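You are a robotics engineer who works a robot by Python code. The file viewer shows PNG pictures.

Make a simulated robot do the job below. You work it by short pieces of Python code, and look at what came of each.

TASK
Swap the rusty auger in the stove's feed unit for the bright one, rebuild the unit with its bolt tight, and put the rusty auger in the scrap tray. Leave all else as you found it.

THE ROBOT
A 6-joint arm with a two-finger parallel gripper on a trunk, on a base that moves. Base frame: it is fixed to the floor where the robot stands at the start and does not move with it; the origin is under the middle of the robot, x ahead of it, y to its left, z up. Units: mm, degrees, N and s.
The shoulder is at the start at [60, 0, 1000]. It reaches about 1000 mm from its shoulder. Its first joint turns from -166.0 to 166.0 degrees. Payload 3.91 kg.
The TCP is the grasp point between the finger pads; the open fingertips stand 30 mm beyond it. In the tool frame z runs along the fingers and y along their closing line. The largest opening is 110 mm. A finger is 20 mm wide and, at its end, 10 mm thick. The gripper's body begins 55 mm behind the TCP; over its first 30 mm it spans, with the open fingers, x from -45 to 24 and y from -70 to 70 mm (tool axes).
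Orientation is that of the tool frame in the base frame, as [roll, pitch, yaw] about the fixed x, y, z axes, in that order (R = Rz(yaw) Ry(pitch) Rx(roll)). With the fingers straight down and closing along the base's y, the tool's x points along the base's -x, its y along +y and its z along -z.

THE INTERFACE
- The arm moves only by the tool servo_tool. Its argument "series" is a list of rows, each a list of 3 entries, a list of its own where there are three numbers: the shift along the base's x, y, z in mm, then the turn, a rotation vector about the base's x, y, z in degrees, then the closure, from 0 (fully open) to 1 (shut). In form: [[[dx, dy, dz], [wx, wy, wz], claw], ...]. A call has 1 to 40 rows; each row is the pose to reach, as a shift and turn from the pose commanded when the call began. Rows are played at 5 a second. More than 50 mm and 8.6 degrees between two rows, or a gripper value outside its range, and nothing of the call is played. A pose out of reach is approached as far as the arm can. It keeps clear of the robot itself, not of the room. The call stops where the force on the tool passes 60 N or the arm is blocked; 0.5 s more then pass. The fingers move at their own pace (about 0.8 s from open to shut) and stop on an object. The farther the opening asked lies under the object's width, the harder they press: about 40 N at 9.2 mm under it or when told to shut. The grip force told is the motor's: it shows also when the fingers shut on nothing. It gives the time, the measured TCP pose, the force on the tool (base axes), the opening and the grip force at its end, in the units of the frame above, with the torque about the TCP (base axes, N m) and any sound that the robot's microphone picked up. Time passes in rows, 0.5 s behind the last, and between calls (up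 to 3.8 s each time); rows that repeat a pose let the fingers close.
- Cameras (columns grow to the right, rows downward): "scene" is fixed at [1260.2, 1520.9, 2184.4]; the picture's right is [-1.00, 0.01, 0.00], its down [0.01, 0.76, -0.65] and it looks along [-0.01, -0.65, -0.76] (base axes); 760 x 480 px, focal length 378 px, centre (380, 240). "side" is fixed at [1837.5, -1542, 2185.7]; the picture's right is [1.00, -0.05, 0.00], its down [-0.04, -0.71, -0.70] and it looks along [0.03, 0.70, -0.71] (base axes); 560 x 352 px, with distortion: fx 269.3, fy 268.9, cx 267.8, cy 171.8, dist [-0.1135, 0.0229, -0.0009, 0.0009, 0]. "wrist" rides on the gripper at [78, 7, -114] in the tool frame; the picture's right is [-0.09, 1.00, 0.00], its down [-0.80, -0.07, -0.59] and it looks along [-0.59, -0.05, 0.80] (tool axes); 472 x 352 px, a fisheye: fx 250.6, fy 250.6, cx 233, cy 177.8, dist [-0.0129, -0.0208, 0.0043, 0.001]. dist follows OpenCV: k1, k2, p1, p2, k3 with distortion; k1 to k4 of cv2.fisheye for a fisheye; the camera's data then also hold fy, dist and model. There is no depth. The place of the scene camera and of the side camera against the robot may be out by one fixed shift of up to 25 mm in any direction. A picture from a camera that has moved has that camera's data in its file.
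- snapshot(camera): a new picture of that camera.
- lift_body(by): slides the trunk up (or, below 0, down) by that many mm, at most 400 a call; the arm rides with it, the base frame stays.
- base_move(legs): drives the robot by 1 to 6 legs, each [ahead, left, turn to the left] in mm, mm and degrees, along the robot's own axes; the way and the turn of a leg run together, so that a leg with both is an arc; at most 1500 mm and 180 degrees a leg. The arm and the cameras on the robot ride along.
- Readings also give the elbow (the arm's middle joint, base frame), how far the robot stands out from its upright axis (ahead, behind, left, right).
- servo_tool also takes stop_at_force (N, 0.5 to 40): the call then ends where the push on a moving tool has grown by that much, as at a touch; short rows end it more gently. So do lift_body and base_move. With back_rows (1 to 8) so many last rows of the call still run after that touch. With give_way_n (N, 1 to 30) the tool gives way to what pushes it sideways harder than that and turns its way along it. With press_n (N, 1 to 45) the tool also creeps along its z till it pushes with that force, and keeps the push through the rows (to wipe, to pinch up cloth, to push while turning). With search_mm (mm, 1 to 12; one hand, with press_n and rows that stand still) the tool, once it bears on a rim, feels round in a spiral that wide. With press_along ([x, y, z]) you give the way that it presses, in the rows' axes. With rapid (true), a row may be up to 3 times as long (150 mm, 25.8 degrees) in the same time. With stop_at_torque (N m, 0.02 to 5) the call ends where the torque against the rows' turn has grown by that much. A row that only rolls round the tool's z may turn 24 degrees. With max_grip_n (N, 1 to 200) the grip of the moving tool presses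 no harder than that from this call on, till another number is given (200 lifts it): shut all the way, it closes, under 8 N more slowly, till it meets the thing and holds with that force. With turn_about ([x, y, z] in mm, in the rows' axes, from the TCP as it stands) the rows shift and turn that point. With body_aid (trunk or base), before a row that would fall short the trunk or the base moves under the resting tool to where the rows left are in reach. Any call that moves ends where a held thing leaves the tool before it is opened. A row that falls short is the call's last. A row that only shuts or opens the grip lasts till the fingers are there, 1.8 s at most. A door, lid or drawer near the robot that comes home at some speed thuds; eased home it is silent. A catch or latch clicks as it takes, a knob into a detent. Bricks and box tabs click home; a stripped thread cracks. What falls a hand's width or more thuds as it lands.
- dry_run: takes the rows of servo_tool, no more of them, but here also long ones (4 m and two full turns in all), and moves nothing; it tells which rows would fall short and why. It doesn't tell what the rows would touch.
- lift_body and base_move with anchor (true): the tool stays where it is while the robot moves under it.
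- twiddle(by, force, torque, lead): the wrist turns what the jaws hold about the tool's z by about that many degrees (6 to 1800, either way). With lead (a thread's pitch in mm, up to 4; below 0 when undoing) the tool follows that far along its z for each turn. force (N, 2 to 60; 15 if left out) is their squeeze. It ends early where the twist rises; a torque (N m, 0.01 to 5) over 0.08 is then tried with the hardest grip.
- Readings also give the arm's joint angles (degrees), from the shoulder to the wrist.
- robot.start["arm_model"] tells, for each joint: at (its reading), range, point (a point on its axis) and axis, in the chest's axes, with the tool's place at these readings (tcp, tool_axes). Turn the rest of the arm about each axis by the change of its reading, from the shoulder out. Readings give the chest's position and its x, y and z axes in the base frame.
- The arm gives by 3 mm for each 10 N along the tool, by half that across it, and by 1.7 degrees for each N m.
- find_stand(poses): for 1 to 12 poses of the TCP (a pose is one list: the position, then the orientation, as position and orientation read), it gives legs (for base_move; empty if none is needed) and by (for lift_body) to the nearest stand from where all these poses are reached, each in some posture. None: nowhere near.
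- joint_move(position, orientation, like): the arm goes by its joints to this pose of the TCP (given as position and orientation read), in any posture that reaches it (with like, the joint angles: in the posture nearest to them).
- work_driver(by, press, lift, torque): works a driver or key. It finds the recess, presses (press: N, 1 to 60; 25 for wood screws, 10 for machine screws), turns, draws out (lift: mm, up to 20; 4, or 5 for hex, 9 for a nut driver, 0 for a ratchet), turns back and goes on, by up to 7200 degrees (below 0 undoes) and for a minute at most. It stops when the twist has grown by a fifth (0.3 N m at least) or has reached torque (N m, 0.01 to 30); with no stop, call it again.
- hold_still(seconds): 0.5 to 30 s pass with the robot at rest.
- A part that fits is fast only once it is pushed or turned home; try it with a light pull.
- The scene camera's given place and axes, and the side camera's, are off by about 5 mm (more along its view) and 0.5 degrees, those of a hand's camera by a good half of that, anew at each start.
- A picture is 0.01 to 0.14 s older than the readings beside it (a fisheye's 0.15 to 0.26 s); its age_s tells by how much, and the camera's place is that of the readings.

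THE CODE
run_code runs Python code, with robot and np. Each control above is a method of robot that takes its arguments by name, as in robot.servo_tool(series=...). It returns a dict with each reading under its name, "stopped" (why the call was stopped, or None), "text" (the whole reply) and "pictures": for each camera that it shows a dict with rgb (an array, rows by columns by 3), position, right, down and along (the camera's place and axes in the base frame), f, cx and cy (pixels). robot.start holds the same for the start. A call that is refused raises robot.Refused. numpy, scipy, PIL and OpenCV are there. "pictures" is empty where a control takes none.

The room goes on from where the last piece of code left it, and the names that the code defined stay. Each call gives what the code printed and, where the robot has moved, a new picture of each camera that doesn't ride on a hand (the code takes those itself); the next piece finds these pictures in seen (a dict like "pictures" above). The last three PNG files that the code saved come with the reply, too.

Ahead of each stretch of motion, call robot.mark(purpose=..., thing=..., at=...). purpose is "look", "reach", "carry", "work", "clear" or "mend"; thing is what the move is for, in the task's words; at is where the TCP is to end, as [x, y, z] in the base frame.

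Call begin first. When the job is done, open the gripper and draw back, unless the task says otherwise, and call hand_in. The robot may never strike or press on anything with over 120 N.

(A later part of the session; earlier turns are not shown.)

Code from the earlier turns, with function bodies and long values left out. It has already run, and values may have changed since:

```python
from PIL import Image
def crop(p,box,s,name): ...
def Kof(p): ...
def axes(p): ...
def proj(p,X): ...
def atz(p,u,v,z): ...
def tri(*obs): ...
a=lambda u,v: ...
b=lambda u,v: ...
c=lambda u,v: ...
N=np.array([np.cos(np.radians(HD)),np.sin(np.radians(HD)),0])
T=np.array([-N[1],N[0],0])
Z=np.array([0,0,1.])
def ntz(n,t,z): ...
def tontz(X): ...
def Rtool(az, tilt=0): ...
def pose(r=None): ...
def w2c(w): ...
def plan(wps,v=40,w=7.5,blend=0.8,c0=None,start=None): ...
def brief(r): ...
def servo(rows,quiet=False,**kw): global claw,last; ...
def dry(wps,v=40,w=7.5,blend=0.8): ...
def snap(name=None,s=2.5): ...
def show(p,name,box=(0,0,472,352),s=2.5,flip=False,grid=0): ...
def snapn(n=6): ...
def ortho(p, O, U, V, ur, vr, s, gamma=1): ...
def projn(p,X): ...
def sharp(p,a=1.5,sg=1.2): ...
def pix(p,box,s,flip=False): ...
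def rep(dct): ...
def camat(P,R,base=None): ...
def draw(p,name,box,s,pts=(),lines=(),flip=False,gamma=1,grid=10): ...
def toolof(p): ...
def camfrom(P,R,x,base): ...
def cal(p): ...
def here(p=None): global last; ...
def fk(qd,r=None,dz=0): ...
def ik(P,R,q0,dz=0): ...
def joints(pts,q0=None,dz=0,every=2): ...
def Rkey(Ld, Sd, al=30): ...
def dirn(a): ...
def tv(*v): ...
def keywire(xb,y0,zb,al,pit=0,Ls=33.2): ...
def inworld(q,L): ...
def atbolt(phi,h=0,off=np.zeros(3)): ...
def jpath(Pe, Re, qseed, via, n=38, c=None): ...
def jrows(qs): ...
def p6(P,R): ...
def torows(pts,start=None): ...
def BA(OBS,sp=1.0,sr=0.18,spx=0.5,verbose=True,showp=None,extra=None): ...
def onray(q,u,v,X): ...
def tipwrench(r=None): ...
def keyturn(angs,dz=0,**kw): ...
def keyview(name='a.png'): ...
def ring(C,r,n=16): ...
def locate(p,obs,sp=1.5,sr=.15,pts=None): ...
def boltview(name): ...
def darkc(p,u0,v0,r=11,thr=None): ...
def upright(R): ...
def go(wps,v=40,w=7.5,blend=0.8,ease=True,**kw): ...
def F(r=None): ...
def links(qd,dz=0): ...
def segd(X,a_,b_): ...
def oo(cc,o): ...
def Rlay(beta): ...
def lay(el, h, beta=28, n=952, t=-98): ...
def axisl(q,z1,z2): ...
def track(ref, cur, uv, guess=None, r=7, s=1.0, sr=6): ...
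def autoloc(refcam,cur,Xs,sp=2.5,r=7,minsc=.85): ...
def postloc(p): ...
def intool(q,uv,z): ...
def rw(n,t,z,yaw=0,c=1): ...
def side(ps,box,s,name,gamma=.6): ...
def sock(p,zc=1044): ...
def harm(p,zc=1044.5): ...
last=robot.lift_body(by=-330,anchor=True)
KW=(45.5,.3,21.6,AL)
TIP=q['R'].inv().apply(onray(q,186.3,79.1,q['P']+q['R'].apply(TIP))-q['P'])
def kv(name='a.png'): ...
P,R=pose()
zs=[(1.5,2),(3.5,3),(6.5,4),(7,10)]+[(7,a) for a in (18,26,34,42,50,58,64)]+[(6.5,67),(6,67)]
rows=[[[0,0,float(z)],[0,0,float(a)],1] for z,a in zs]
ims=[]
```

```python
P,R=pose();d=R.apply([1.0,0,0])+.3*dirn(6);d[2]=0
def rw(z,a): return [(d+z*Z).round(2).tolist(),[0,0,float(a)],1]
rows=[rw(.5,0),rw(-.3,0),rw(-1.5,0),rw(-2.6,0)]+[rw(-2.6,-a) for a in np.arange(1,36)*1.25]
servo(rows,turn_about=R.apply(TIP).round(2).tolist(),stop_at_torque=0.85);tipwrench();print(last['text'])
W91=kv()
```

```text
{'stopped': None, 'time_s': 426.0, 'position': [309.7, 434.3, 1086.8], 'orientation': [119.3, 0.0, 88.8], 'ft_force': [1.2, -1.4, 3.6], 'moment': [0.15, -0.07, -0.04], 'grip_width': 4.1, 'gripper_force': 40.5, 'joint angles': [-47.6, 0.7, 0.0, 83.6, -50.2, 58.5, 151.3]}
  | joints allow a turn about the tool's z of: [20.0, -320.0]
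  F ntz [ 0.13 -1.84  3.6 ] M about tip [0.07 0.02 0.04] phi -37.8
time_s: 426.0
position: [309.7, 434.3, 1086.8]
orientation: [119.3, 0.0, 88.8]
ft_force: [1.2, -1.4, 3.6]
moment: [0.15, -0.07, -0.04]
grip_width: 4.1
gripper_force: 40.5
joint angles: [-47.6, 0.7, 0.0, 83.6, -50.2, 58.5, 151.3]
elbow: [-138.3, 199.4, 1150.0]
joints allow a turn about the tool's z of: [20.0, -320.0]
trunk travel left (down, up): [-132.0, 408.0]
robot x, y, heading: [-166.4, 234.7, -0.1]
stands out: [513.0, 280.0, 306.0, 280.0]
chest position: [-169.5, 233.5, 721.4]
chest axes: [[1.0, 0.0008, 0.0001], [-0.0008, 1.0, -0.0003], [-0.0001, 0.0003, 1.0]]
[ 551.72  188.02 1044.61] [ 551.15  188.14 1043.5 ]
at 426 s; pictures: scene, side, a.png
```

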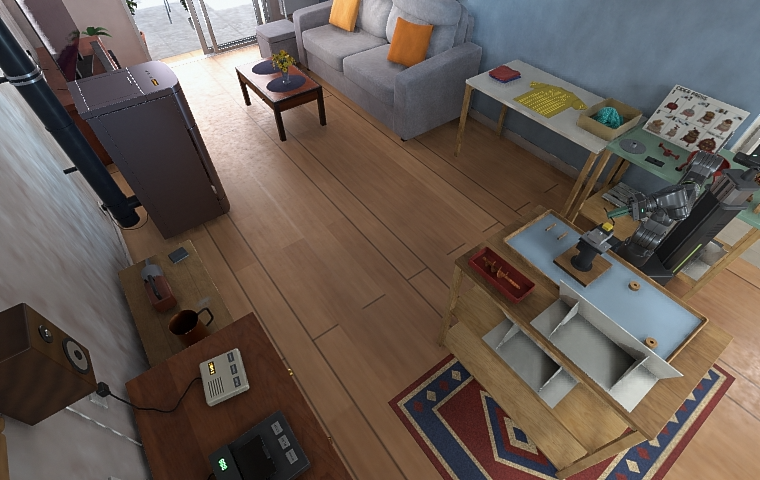

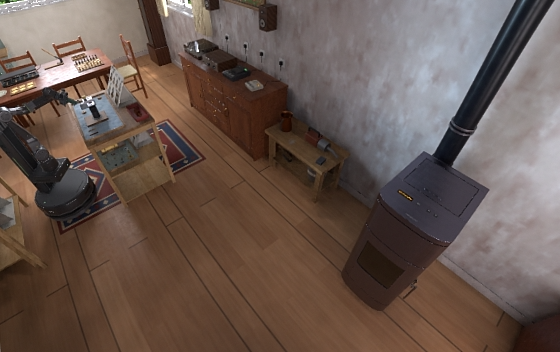

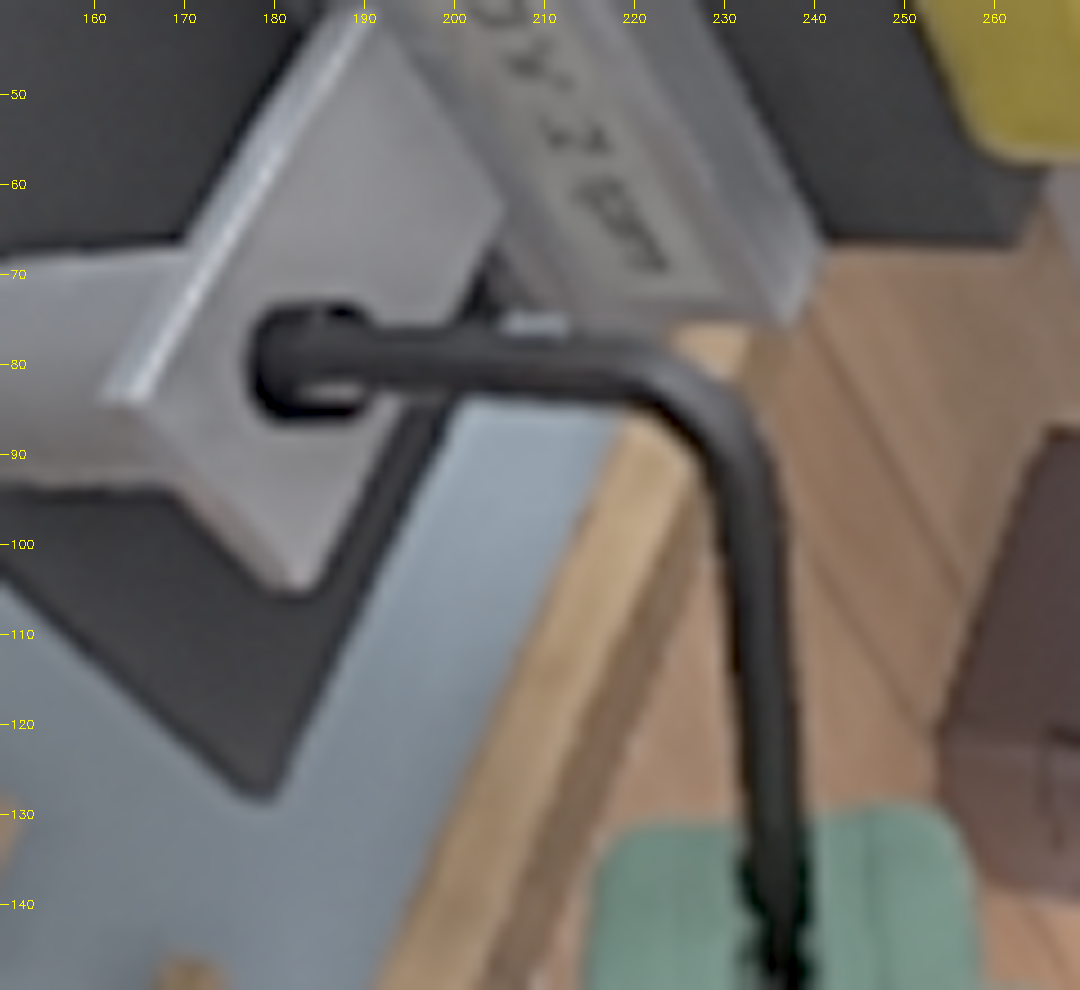

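```python
W91=snapn(24)
ims=[]
for n in ('W83','W87','W89','W91'):
    q=cal(globals()[n])
    draw(sharp(q,.6),'t.png',(168,67,200,91),20,gamma=.5,grid=5);ims.append(np.array(Image.open('t.png')))
Image.fromarray(np.vstack([np.hstack(ims[i:i+2]) for i in (0,2)])).save('a.png')
np.set_printoptions(linewidth=250)
for n in ('W83','W85','W87','W89','W90','W91'):
    g=globals()[n]['f32'].mean(2);print(n);print('   ',np.arange(172,194));
    for v in range(72,87): print(v,' ',np.array2string(g[v,172:194].round().astype(int),formatter={'int':lambda x:f'{x:3d}'}))
```

```text
15]
83   [  4   4   5   7   8   6   5  16  35  45  37  54  61  58  55  51  49  44  35  28  24  20]
84   [  5   6   6   8  11  11  10  12  22  33  46  68  74  74  74  74  70  57  38  24  20  18]
85   [ 30  28  27  27  28  30  32  32  36  47  63  75  77  78  78  75  62  41  23  16  15  14]
86   [ 64  61  59  56  55  57  60  61  62  67  75  77  78  78  74  61  39  21  14  14  15  14]
W85
    [172 173 174 175 176 177 178 179 180 181 182 183 184 185 186 187 188 189 190 191 192 193]
72   [ 89  88  88  89  90  89  84  77  72  68  66  65  66  69  68  71  77  82  84  82  81  81]
73   [ 89  88  88  88  87  79  61  49  43  39  37  40  47  50  39  36  45  63  78  82  81  80]
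74   [ 88  86  87  87  80  59  34  22  20  20  22  27  32  27  15   9  17  37  61  78  80  79]
75   [ 88  86  87  84  66  39  18  15  16  19  26  26  20  16  16  14  13  21  41  63  70  70]
76   [ 87  85  86  78  52  24  15  16  17  21  29  26  16  19  24  23  21  22  29  39  42  41]
77   [ 86  85  85  71  42  18  16  17  18  21  27  22  16  22  25  25  26  26  27  28  27  27]
78   [ 86  87  84  62  33  16  15  16  17  17  20  15  14  20  21  22  23  24  25  26  25  26]
79   [ 87  87  83  58  28  13  14  15  15  15  14  10   9  13  14  14  16  17  17  18  18  18]
80   [ 87  87  82  58  27  12  12  13  12  13  11   6   7   9   9   8  10  10  11  11  11  11]
81   [ 86  86  81  62  28   8   9  10  10  11  11   7   7   8   9   8   9   9   9   9  10  10]
82   [ 85  85  82  67  31   7   7   8   8   9  10   7   7  10  10  10  10  10  10  12  13  14]
83   [ 85  85  83  71  38  12   5   6   6   8   8   6   7   9  10  12  11  13  21  30  33  33]
84   [ 84  84  83  76  51  23   8   5   6   6   7   6   5   5   4   5   7  22  44  59  61  59]
85   [ 83  82  82  80  66  42  22  13  12  12  12  12  12  10   7   9  22  44  64  74  75  76]
86   [ 82  82  82  82  80  67  49  37  34  32  31  31  33  33  32  34  47  65  74  78  78  77]
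W87
    [172 173 174 175 176 177 178 179 180 181 182 183 184 185 186 187 188 189 190 191 192 193]
72   [118  88  82  84  87  91  95  93  84  76  72  70  70  74  76  76  77  80  85  90  88  87]
73   [ 99  81  82  84  86  90  90  78  59  46  40  39  40  46  43  38  36  43  61  81  87  86]
74   [ 86  82  83  84  86  85  73  50  30  20  19  20  24  31  21  11  10  15  32  59  78  84]
75   [ 82  83  84  85  85  72  47  24  15  16  17  20  24  24  14  17  22  20  19  35  60  71]
76   [ 82  83  84  85  82  60  29  14  16  17  19  25  26  16  13  22  26  25  20  23  34  38]
77   [ 81  81  83  84  77  51  22  14  16  17  21  27  26  15  17  23  24  24  23  22  22  22]
78   [ 79  80  84  84  72  44  19  14  16  16  18  25  23  16  20  23  22  23  22  23  22  21]
79   [ 78  82  86  85  68  38  15  12  14  14  16  20  19  15  17  18  18  18  18  18  18  19]
80   [ 78  81  86  87  70  37  13   9  11  11  13  18  17  13  13  13  14  15  15  15  15  15]
81   [ 79  81  86  87  73  38  11   7   8   9  10  14  14  12  12  13  14  14  14  14  14  15]
82   [ 80  82  85  86  78  44  13   5   6   7   8  11  12  10  11  11  13  15  15  16  19  19]
83   [ 83  84  85  87  85  56  23   6   5   5   6   8   9   9   8   6  10  17  20  27  37  38]
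84   [ 86  86  85  87  87  68  36  11   4   4   5   6   8   9   8   6   6  15  27  47  64  64]
85   [ 86  86  86  87  87  78  52  27  13  10  10  12  11  11  11  11  15  23  40  62  77  72]
86   [ 87  86  87  88  90  88  75  57  43  37  35  34  32  30  29  33  43  53  66  77  78  63]
W89
    [172 173 174 175 176 177 178 179 180 181 182 183 184 185 186 187 188 189 190 191 192 193]
72   [ 95  66  42  34  33  33  34  38  30  21  17  17  18  29  53  74  84  84  83  84  85  86]
73   [ 84  50  26  25  26  26  30  30  20  12  13  15  16  15  32  62  81  85  84  84  84  86]
74   [ 60  31  21  22  23  25  27  23  12   5   5   8  11  13  23  51  73  80  80  79  81  83]
75   [ 41  17  19  20  20  22  23  15   6   2   2   5  14  21  23  37  50  55  54  54  59  64]
76   [ 34  13  15  17  17  20  19  11   3   1   3  10  22  27  26  28  31  33  32  32  34  37]
77   [ 30  10  12  13  13  15  14   8   3   2   6  17  26  29  28  27  27  27  27  26  26  27]
78   [ 29   8   8   9   9  11  10   6   3   3   8  18  24  25  24  23  23  24  24  25  25  26]
79   [ 35  10   6   6   6   7   6   6   4   2   6  13  17  18  17  17  17  18  18  19  19  18]
80   [ 45  14   4   6   6   6   6   7   5   2   4  10  14  15  13  12  13  13  13  13  13  13]
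81   [ 51  19   4   5   5   6   9   9   6   4   4  10  13  12  12  11  11  12  11  11  12  12]
82   [ 60  32  13   7   7   8  11  14  12   7   4   9  15  20  25  25  24  23  20  17  17  18]
83   [ 73  55  36  24  19  19  21  25  26  23  17  20  34  46  53  55  53  51  48  45  43  45]
84   [ 82  74  63  50  44  44  45  47  49  47  43  47  59  69  73  76  76  77  78  77  77  78]
85   [ 83  79  76  71  69  68  67  67  66  66  66  68  74  77  79  80  81  82  83  84  84  85]
86   [ 83  81  79  77  75  74  73  73  73  73  75  76  78  79  79  80  81  82  83  83  84  84]
W90
    [172 173 174 175 176 177 178 179 180 181 182 183 184 185 186 187 188 189 190 191 192 193]
72   [ 99  99 100  98  86  63  40  31  29  28  32  36  35  27  22  21  27  47  71  84  86  85]
73   [ 99  98  98  91  69  39  21  20  20  21  27  29  21  11   7   6  10  27  56  80  86  85]
74   [ 99  99  98  82  53  25  16  18  19  21  25  23  14  12  10   9   9  16  39  69  80  82]
75   [ 99 100  96  68  35  17  15  17  18  19  19  18  16  20  20  20  20  21  32  51  60  64]
76   [ 99 101  95  57  21  13  14  15  15  17  15  16  20  24  26  26  26  26  28  34  36  38]
77   [ 98 100  95  51  14  10  12  12  13  15  14  18  22  25  25  26  26  27  28  28  28  29]
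78   [ 97  98  92  49  13   8   9  10  10  11  12  16  21  20  21  21  22  24  26  27  27  27]
79   [ 95  96  89  52  18   5   6   7   7   7   7  11  14  14  15  15  16  18  19  19  19  18]
80   [ 93  93  86  58  24   5   4   5   5   5   5  10  13  13  13  12  12  13  13  12  11  11]
81   [ 91  91  85  65  31   7   4   5   5   5   6  10  12  12  12  12  12  12  12  11  11  10]
82   [ 89  89  85  73  46  19   4   4   6   6   8  12  14  15  17  21  21  23  24  22  19  17]
83   [ 88  88  87  82  66  35  14  11  10  10  13  19  21  21  26  33  40  48  52  50  45  42]
84   [ 87  87  86  86  78  54  38  31  27  27  29  34  34  28  27  36  52  69  76  76  73  72]
85   [ 88  87  85  85  82  73  65  58  54  54  53  55  54  52  52  58  69  77  80  80  80  79]
86   [ 88  87  86  84  82  81  79  77  75  73  71  69  68  69  70  73  76  78  79  79  79  79]
W91
    [172 173 174 175 176 177 178 179 180 181 182 183 184 185 186 187 188 189 190 191 192 193]
72   [125  93  85  87  89  91  92  92  90  87  85  85  84  85  87  88  88  88  90  90  89  88]
73   [107  85  84  86  88  90  88  78  66  59  56  54  52  52  50  48  50  62  77  86  88  87]
74   [ 92  84  85  85  86  86  76  53  35  28  26  25  29  34  23  15  16  27  46  70  83  85]
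75   [ 87  85  84  85  85  76  54  29  18  17  17  19  26  32  24  18  18  18  28  50  70  75]
76   [ 86  85  84  86  83  62  33  16  17  18  18  22  27  30  28  26  25  25  25  32  41  43]
77   [ 84  83  83  84  78  53  24  16  18  19  20  24  28  29  28  28  27  27  26  26  27  27]
78   [ 82  83  85  85  73  46  21  16  18  19  21  25  26  26  26  26  26  26  26  26  26  27]
79   [ 81  83  87  86  68  39  17  15  17  18  19  20  22  22  22  22  23  23  23  23  23  23]
80   [ 81  83  88  86  66  35  14  13  15  15  16  18  20  20  20  20  19  20  19  20  19  19]
81   [ 82  84  88  87  69  36  12  10  12  13  14  17  19  19  19  19  19  20  19  18  18  18]
82   [ 84  85  87  87  75  39  11   8   9  10  11  18  23  28  32  34  35  31  24  21  22  20]
83   [ 86  86  87  88  80  44  12   6   6   7  10  21  32  44  52  55  56  48  33  31  39  38]
84   [ 88  87  87  88  84  56  25   7   5   6   7  14  20  26  30  31  35  32  31  46  65  67]
85   [ 89  87  86  87  88  75  45  19   7   5   5   6   6   8   9   9  12  19  36  61  79  75]
86   [ 89  87  87  88  90  87  67  43  25  16  16  16  17  18  20  20  24  38  57  74  80  66]
at 426 s; pictures: t.png, a.png
```

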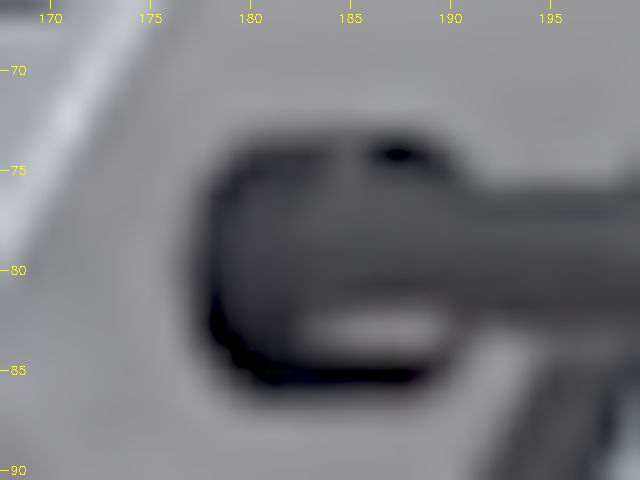

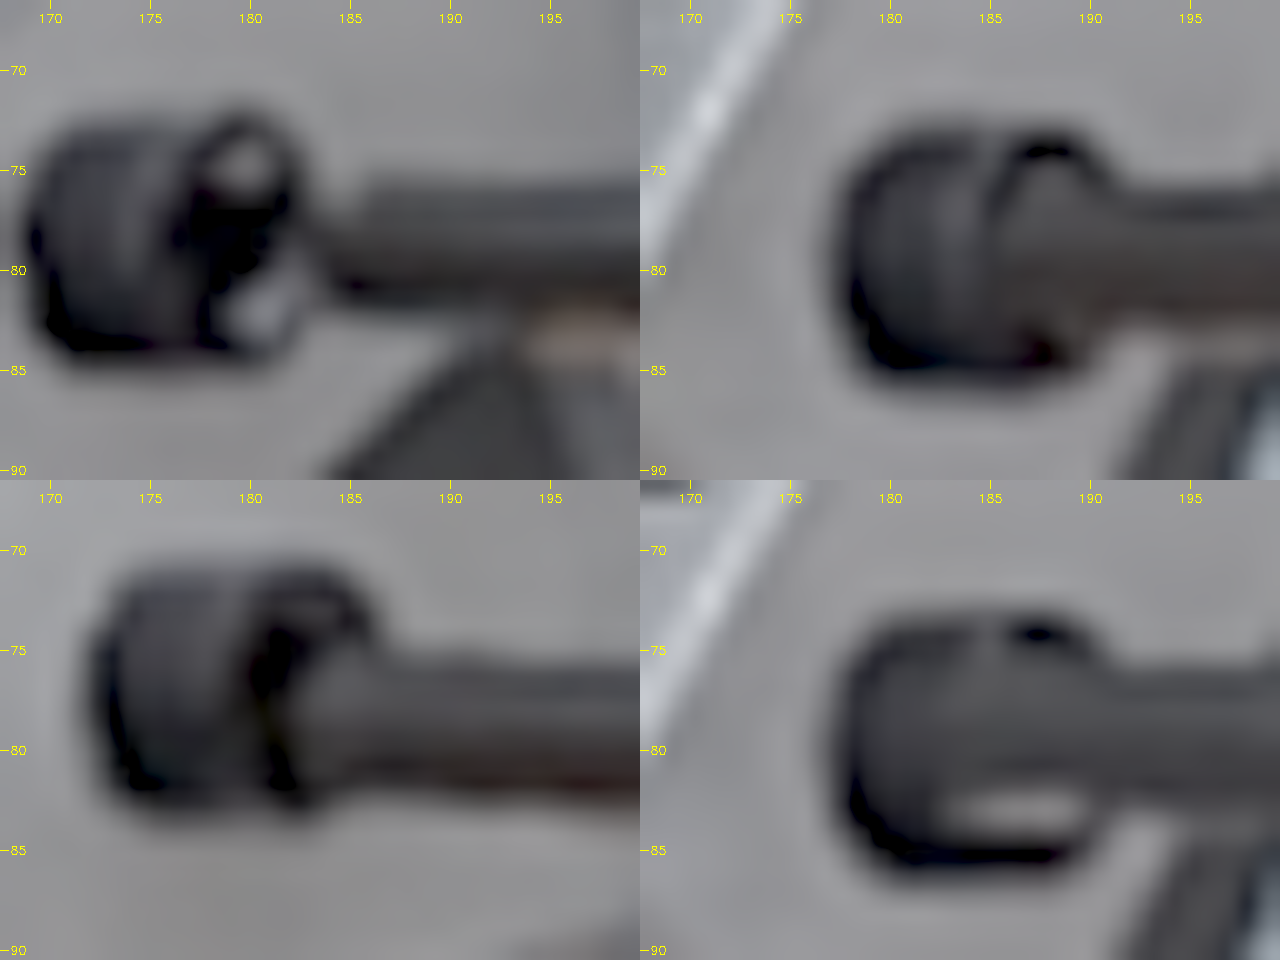

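```python
P,R=pose();d=1.5*dirn(-10)
robot.mark(purpose='mend',thing='hex key',at=(np.array([348.4,432.5,1087.5])+d).round(1).tolist())
zs=[(2.5,0),(4.8,3)]+[(5.2,a) for a in (11,19,27,35,41)]+[(4.5,43.75),(4,43.75)]
rows=[[(d*a/43.75+z*Z).round(2).tolist(),[0,0,float(a)],1] for z,a in zs]
servo(rows,turn_about=R.apply(TIP).round(2).tolist());tipwrench()
def zoom(names,name='a.png'):
    ims=[]
    for n in names:
        q=cal(globals()[n]);draw(sharp(q,.6),name,(168,67,200,91),20,gamma=.5,grid=5);ims.append(np.array(Image.open(name)))
    Image.fromarray(np.hstack(ims)).save(name)
def nums(p,v0=70,v1=88):
    g=p['f32'].mean(2);print('    ',np.arange(170,192))
    for v in range(v0,v1): print(v,' ',np.array2string(g[v,170:192].round().astype(int),formatter={'int':lambda x:f'{x:3d}'}))
W92=kv('b.png');W92=snapn(16);zoom(['W89','W92']);nums(W92)
```

```text
{'stopped': None, 'time_s': 428.0, 'position': [348.6, 434.7, 1089.6], 'orientation': [119.4, 0.4, 132.5], 'ft_force': [-0.2, 0.6, -0.2], 'moment': [0.01, -0.01, 0.03], 'grip_width': 4.1, 'gripper_force': 39.8, 'joint angles': [-24.1, 2.0, 0.0, 70.8, 20.8, 49.8, 66.7]}
  | joints allow a turn about the tool's z of: [100.0, -240.0]
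  F ntz [ 0.2  0.6 -0.2] M about tip [-0.01 -0.01  0.03] phi 5.9
[ 554.43  187.77 1045.57] [ 553.83  188.38 1045.94]
     [170 171 172 173 174 175 176 177 178 179 180 181 182 183 184 185 186 187 188 189 190 191]
70   [105 105 105 103 101  99  98  96  94  92  91  91  91  91  89  88  87  86  86  86  86  86]
71   [104 105 104  98  91  86  83  81  79  76  76  78  80  84  86  87  86  85  84  84  84  85]
72   [103 103  96  78  64  57  55  54  53  51  50  47  46  53  68  81  85  85  84  83  84  84]
73   [101  95  71  46  34  31  32  33  35  31  26  20  17  24  41  64  80  84  84  83  83  84]
74   [ 97  80  45  23  22  22  24  28  30  20  12   8   9  13  23  47  73  82  83  83  83  84]
75   [ 85  57  27  18  20  21  23  25  23  13   5   4   8  13  20  35  57  68  73  75  74  74]
76   [ 72  37  16  16  17  18  21  21  15   6   1   2   7  18  25  30  39  45  47  47  46  44]
77   [ 62  24  12  14  14  15  19  18   9   2   1   2  13  24  29  30  31  30  30  29  28  27]
78   [ 57  20   8  10  11  12  15  14   7   1   0   4  17  25  28  29  29  28  27  27  27  27]
79   [ 56  17   5   7   8   9  11  10   6   2   1   5  14  19  21  22  23  22  22  22  22  22]
80   [ 53  15   4   6   6   6   8   8   6   2   0   2   8  12  13  14  15  14  14  15  15  16]
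81   [ 56  21   4   4   5   5   6   6   6   4   2   4   8  10  11  12  12  12  13  13  13  14]
82   [ 68  34   8   3   4   5   5   5   6   6  11  19  21  16  13  14  14  14  14  16  15  13]
83   [ 78  47  18   4   4   4   5   6   7   8  17  31  34  25  25  32  35  36  36  37  35  32]
84   [ 83  62  37  17   8   7   9  10  14  13  15  23  26  27  44  60  67  68  67  68  67  64]
85   [ 84  76  60  42  32  29  27  27  30  29  27  27  32  44  64  75  79  78  77  78  78  79]
86   [ 84  82  76  69  64  59  55  53  52  53  52  53  58  66  75  79  80  79  79  79  80  81]
87   [ 85  83  81  78  75  73  72  71  71  72  72  74  75  76  78  79  80  79  79  80  80  81]
at 428 s; pictures: scene, side, b.png, a.png
```

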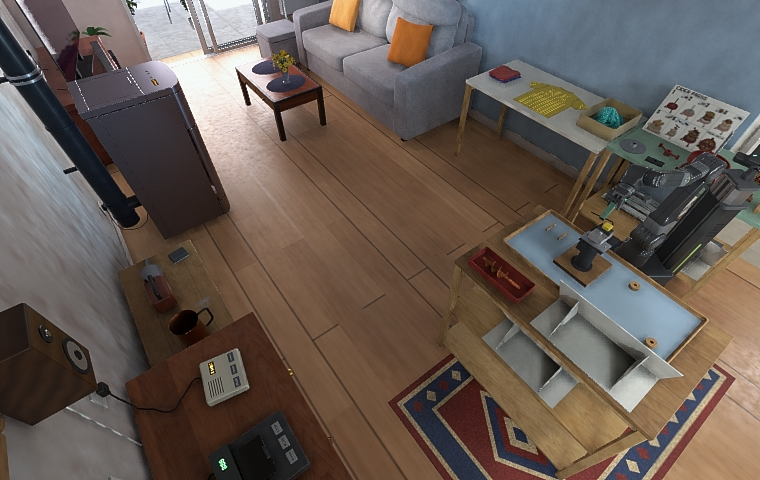

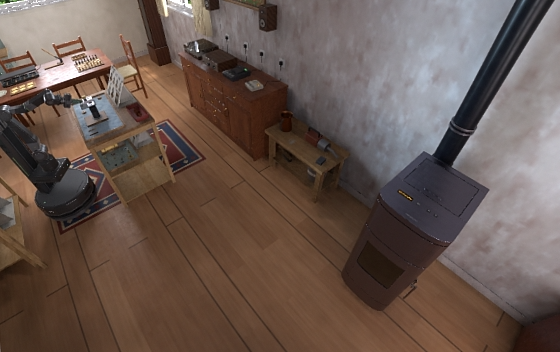

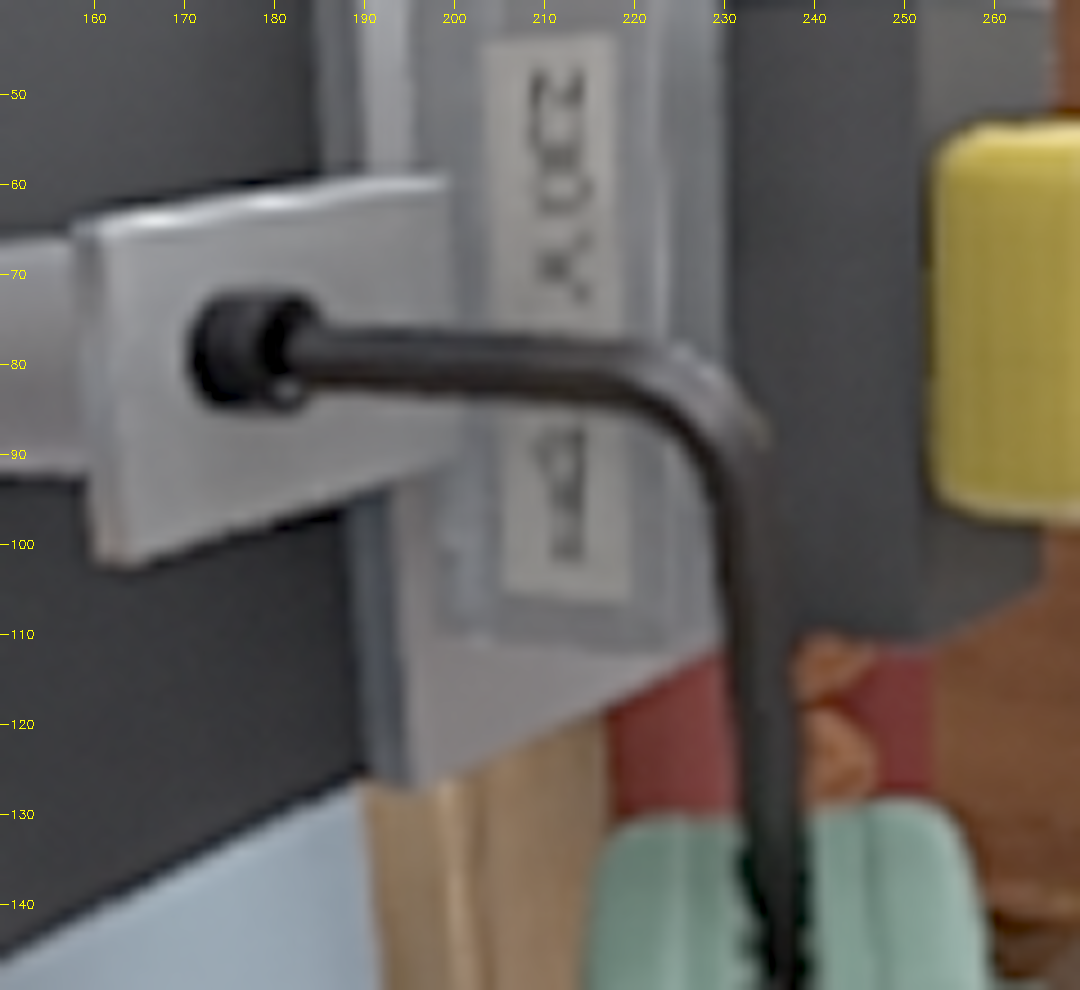

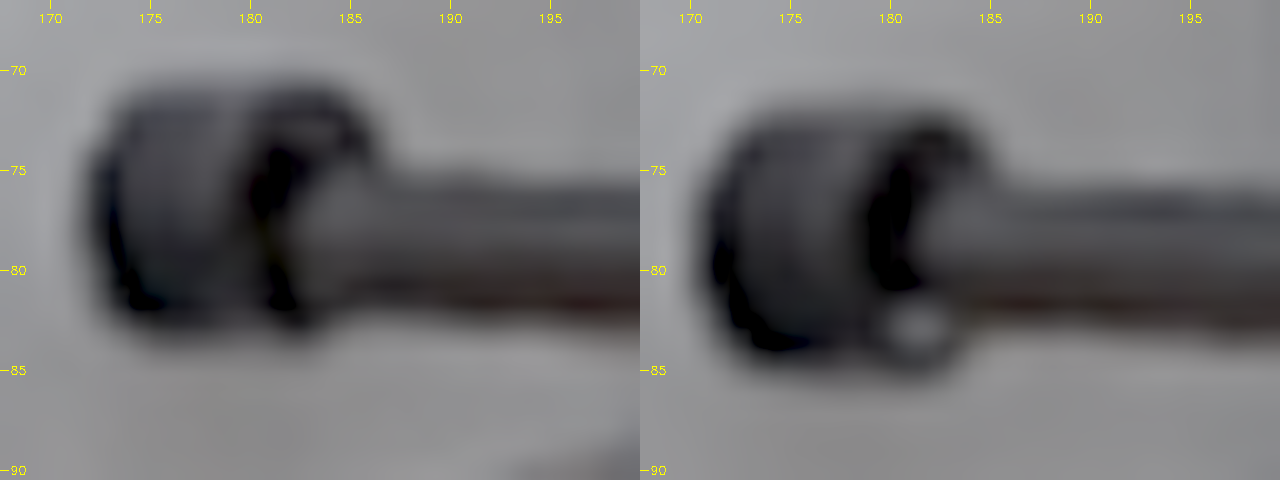

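```python
P,R=pose();d=R.apply([.55,0,0])+.55*dirn(-10);d[2]=0
robot.mark(purpose='work',thing='bolt',at=(P+d-4.5*Z).round(1).tolist())
rows=[[(d-z*Z).round(2).tolist(),[0,0,0],1] for z in np.arange(.7,7.8,.7)]
servo(rows,stop_at_force=2.5);tipwrench()
W93=kv('b.png');W93=snapn(16);zoom(['W85','W93']);nums(W93)
```

```text
{'stopped': "stopped in row 6: the force on the tool changed by as much as was asked; the commanded pose now lies on the row's line, as far along as the tool got", 'time_s': 429.8, 'position': [350.9, 433.7, 1087.3], 'orientation': [119.4, 0.3, 132.4], 'ft_force': [0.1, -0.9, 0.9], 'moment': [-0.02, -0.01, 0.01], 'grip_width': 4.1, 'gripper_force': 40.0, 'joint angles': [-24.3, 2.1, 0.0, 71.1, 20.6, 49.5, 66.8]}
  | joints allow a turn about the tool's z of: [100.0, -240.0] | stopped in row 6: the force on the tool changed by as much as was asked; the commanded pose now lies on the row's line, as far along as the tool got
  F ntz [-0.46 -0.78  0.9 ] M about tip [-0.03 -0.    0.  ] phi 5.8
[ 555.24  186.5  1043.56] [ 555.16  186.26 1043.72]
     [170 171 172 173 174 175 176 177 178 179 180 181 182 183 184 185 186 187 188 189 190 191]
70   [107 107 106 105 104 104 104 104 103 102 101  99  97  95  94  92  92  91  91  90  89  88]
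71   [106 105 105 104 103 103 103 103 102 100  99  97  95  93  92  91  91  90  89  89  87  87]
72   [105 104 103 102 102 102 102  99  93  89  88  86  84  84  84  84  83  85  87  88  87  86]
73   [106 104 102 101 101 101  96  83  68  60  60  58  56  56  59  61  58  63  74  85  88  87]
74   [105 102 101  99 100  94  77  54  37  31  31  31  33  33  32  30  27  31  49  71  85  88]
75   [103 101  99  99  97  77  50  28  21  20  22  25  28  25  19  18  18  19  29  50  70  77]
76   [102  99  98  99  94  59  26  17  18  20  21  25  25  21  21  25  26  25  25  33  43  46]
77   [101  98  97  97  87  47  17  16  18  18  20  24  20  19  25  29  29  29  28  28  29  28]
78   [ 99  98  98  93  73  35  13  14  15  16  17  20  15  17  24  26  28  27  27  27  27  27]
79   [ 98  97  97  89  63  27  10  12  13  13  14  14  10  13  17  20  21  21  21  21  20  21]
80   [ 96  96  96  85  57  23   7  10  11  11  11  11   8   8   9  11  12  12  13  13  13  14]
81   [ 94  94  94  84  57  22   6   8   8   9   9  10   8   7   8   9  10  11  11  11  12  12]
82   [ 92  92  92  84  61  25   4   6   7   7   7   8   7   7   9  11  11  11  11  11  12  12]
83   [ 90  90  90  85  64  28   5   6   7   7   8   8   6   6   8  11  12  10  10  19  29  32]
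84   [ 89  88  89  86  69  38  12   7   8   8   9   9   8   5   6   8   8   6  16  40  59  65]
85   [ 88  87  87  86  77  56  28  13  10  11  11  13  12   8   4   3   3   8  29  57  73  77]
86   [ 88  86  85  85  83  71  49  30  20  18  19  20  22  22  16  12  15  29  52  72  79  79]
87   [ 88  86  85  85  84  80  72  57  45  44  43  41  43  47  42  39  44  57  72  80  81  80]
at 430 s; pictures: scene, side, b.png, a.png
```

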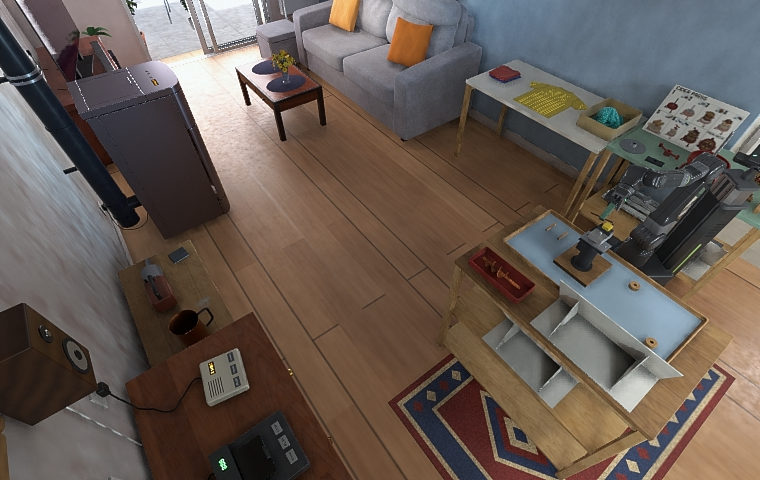

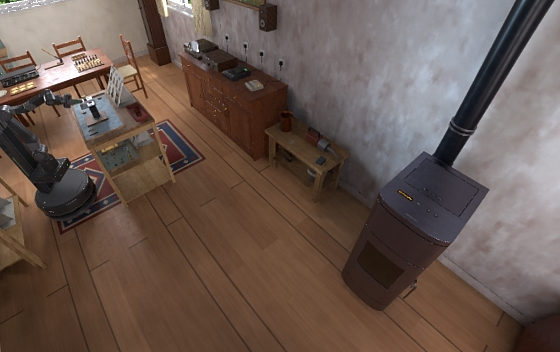

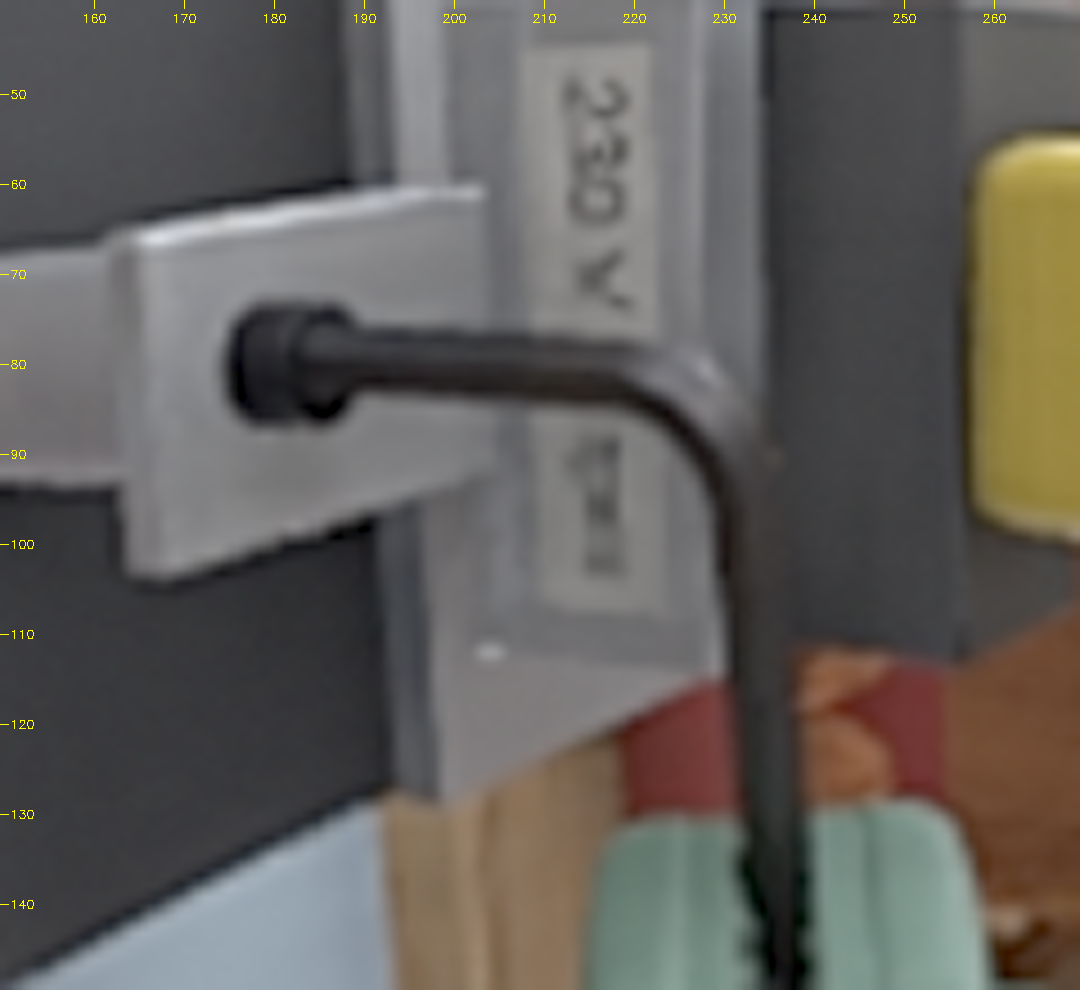

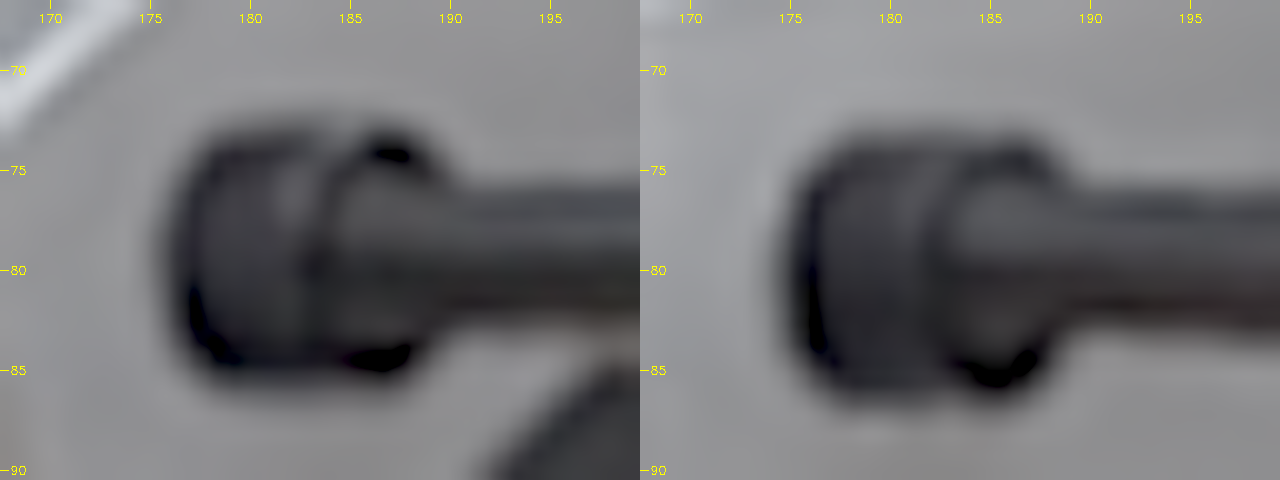

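```python
P,R=pose();TIP0=np.array(TIP);TIP=TIP0+R.inv().apply(-2.1*N+.1*T+1.1*Z);print(TIP)
def rw(z,a): return [[0,0,float(z)],[0,0,float(a)],1]
rows=[rw(-1,0),rw(-1.8,0)]+[rw(np.interp(a,[0,6,12],[-1.9,-2,-2.7]),-a) for a in np.arange(1,23)]
servo(rows,turn_about=R.apply(TIP).round(2).tolist(),stop_at_torque=0.8);tipwrench()
W94=kv('b.png');W94=snapn(12);zoom(['W93','W94'])
```

```text
[ 46.08 -28.21  35.97]
{'stopped': None, 'time_s': 435.0, 'position': [331.9, 430.8, 1084.2], 'orientation': [119.1, 0.9, 111.3], 'ft_force': [3.4, -1.3, 1.6], 'moment': [-0.18, -0.22, 0.34], 'grip_width': 4.1, 'gripper_force': 40.1, 'joint angles': [-37.3, -1.5, 0.0, 81.9, -21.8, 41.7, 113.8]}
  | joints allow a turn about the tool's z of: [50.0, -280.0]
  F ntz [ 1.95 -3.07  1.6 ] M about tip [-0.21  0.06  0.51] phi -15.3
[ 553.58  186.72 1042.82] [ 552.37  187.1  1041.34]
at 435 s; pictures: scene, side, b.png, a.png
```

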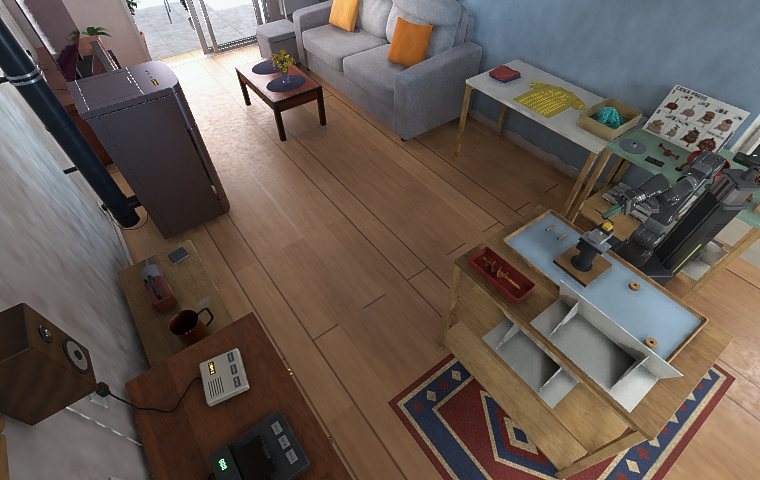

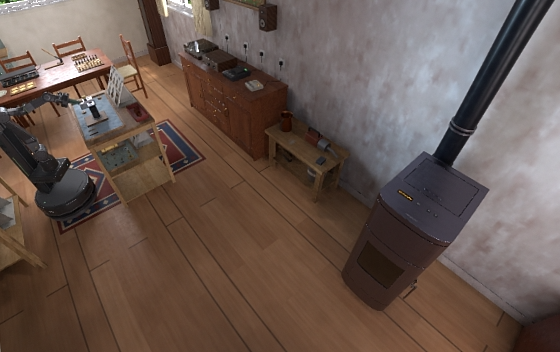

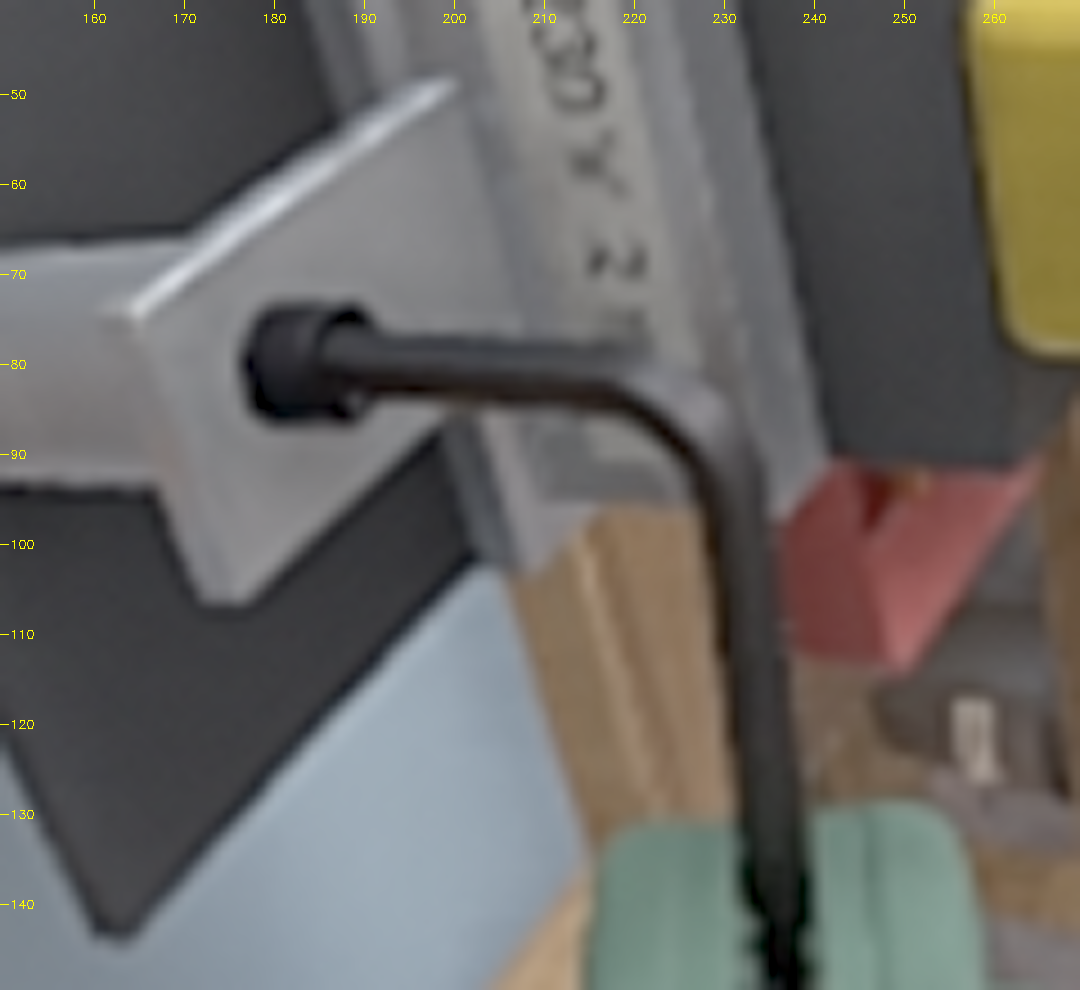

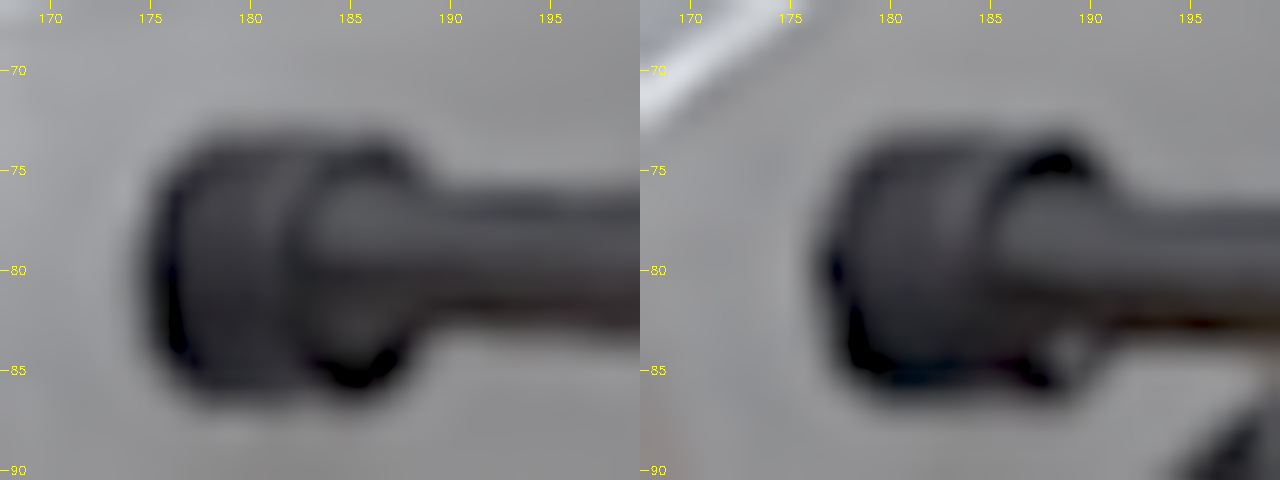

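```python
ims=[]
for n in ('W83','W88','W92','W94'):
    q=cal(globals()[n])
    draw(sharp(q,.6),'a.png',(210,70,265,215),6,gamma=.6);ims.append(np.array(Image.open('a.png')))
Image.fromarray(np.hstack(ims)).save('a.png')
ims=[]
for n in ('W12','W13','W14','W16'):
    q=cal(globals()[n])
    draw(sharp(q,.6),'b.png',(210,70,265,215),6,gamma=.6);ims.append(np.array(Image.open('b.png')))
Image.fromarray(np.hstack(ims)).save('b.png')
P,R=pose();Ft=R.inv().apply(last['ft_force']);Mt=R.inv().apply(last['moment'])-np.cross([0,0,.022],Ft);print(Ft,Mt)
q=cal(W94)
for z in (18,22,26,30,34): print(z,proj(q,q['P']+q['R'].apply([-49.5,0,z])))
```

```text
[-2.47  2.68  1.6 ] [-0.09  0.23 -0.38]
18 [241.84 209.19]
22 [241.68 205.59]
26 [241.53 202.1 ]
30 [241.37 198.71]
34 [241.23 195.43]
at 435 s; pictures: a.png, b.png
```

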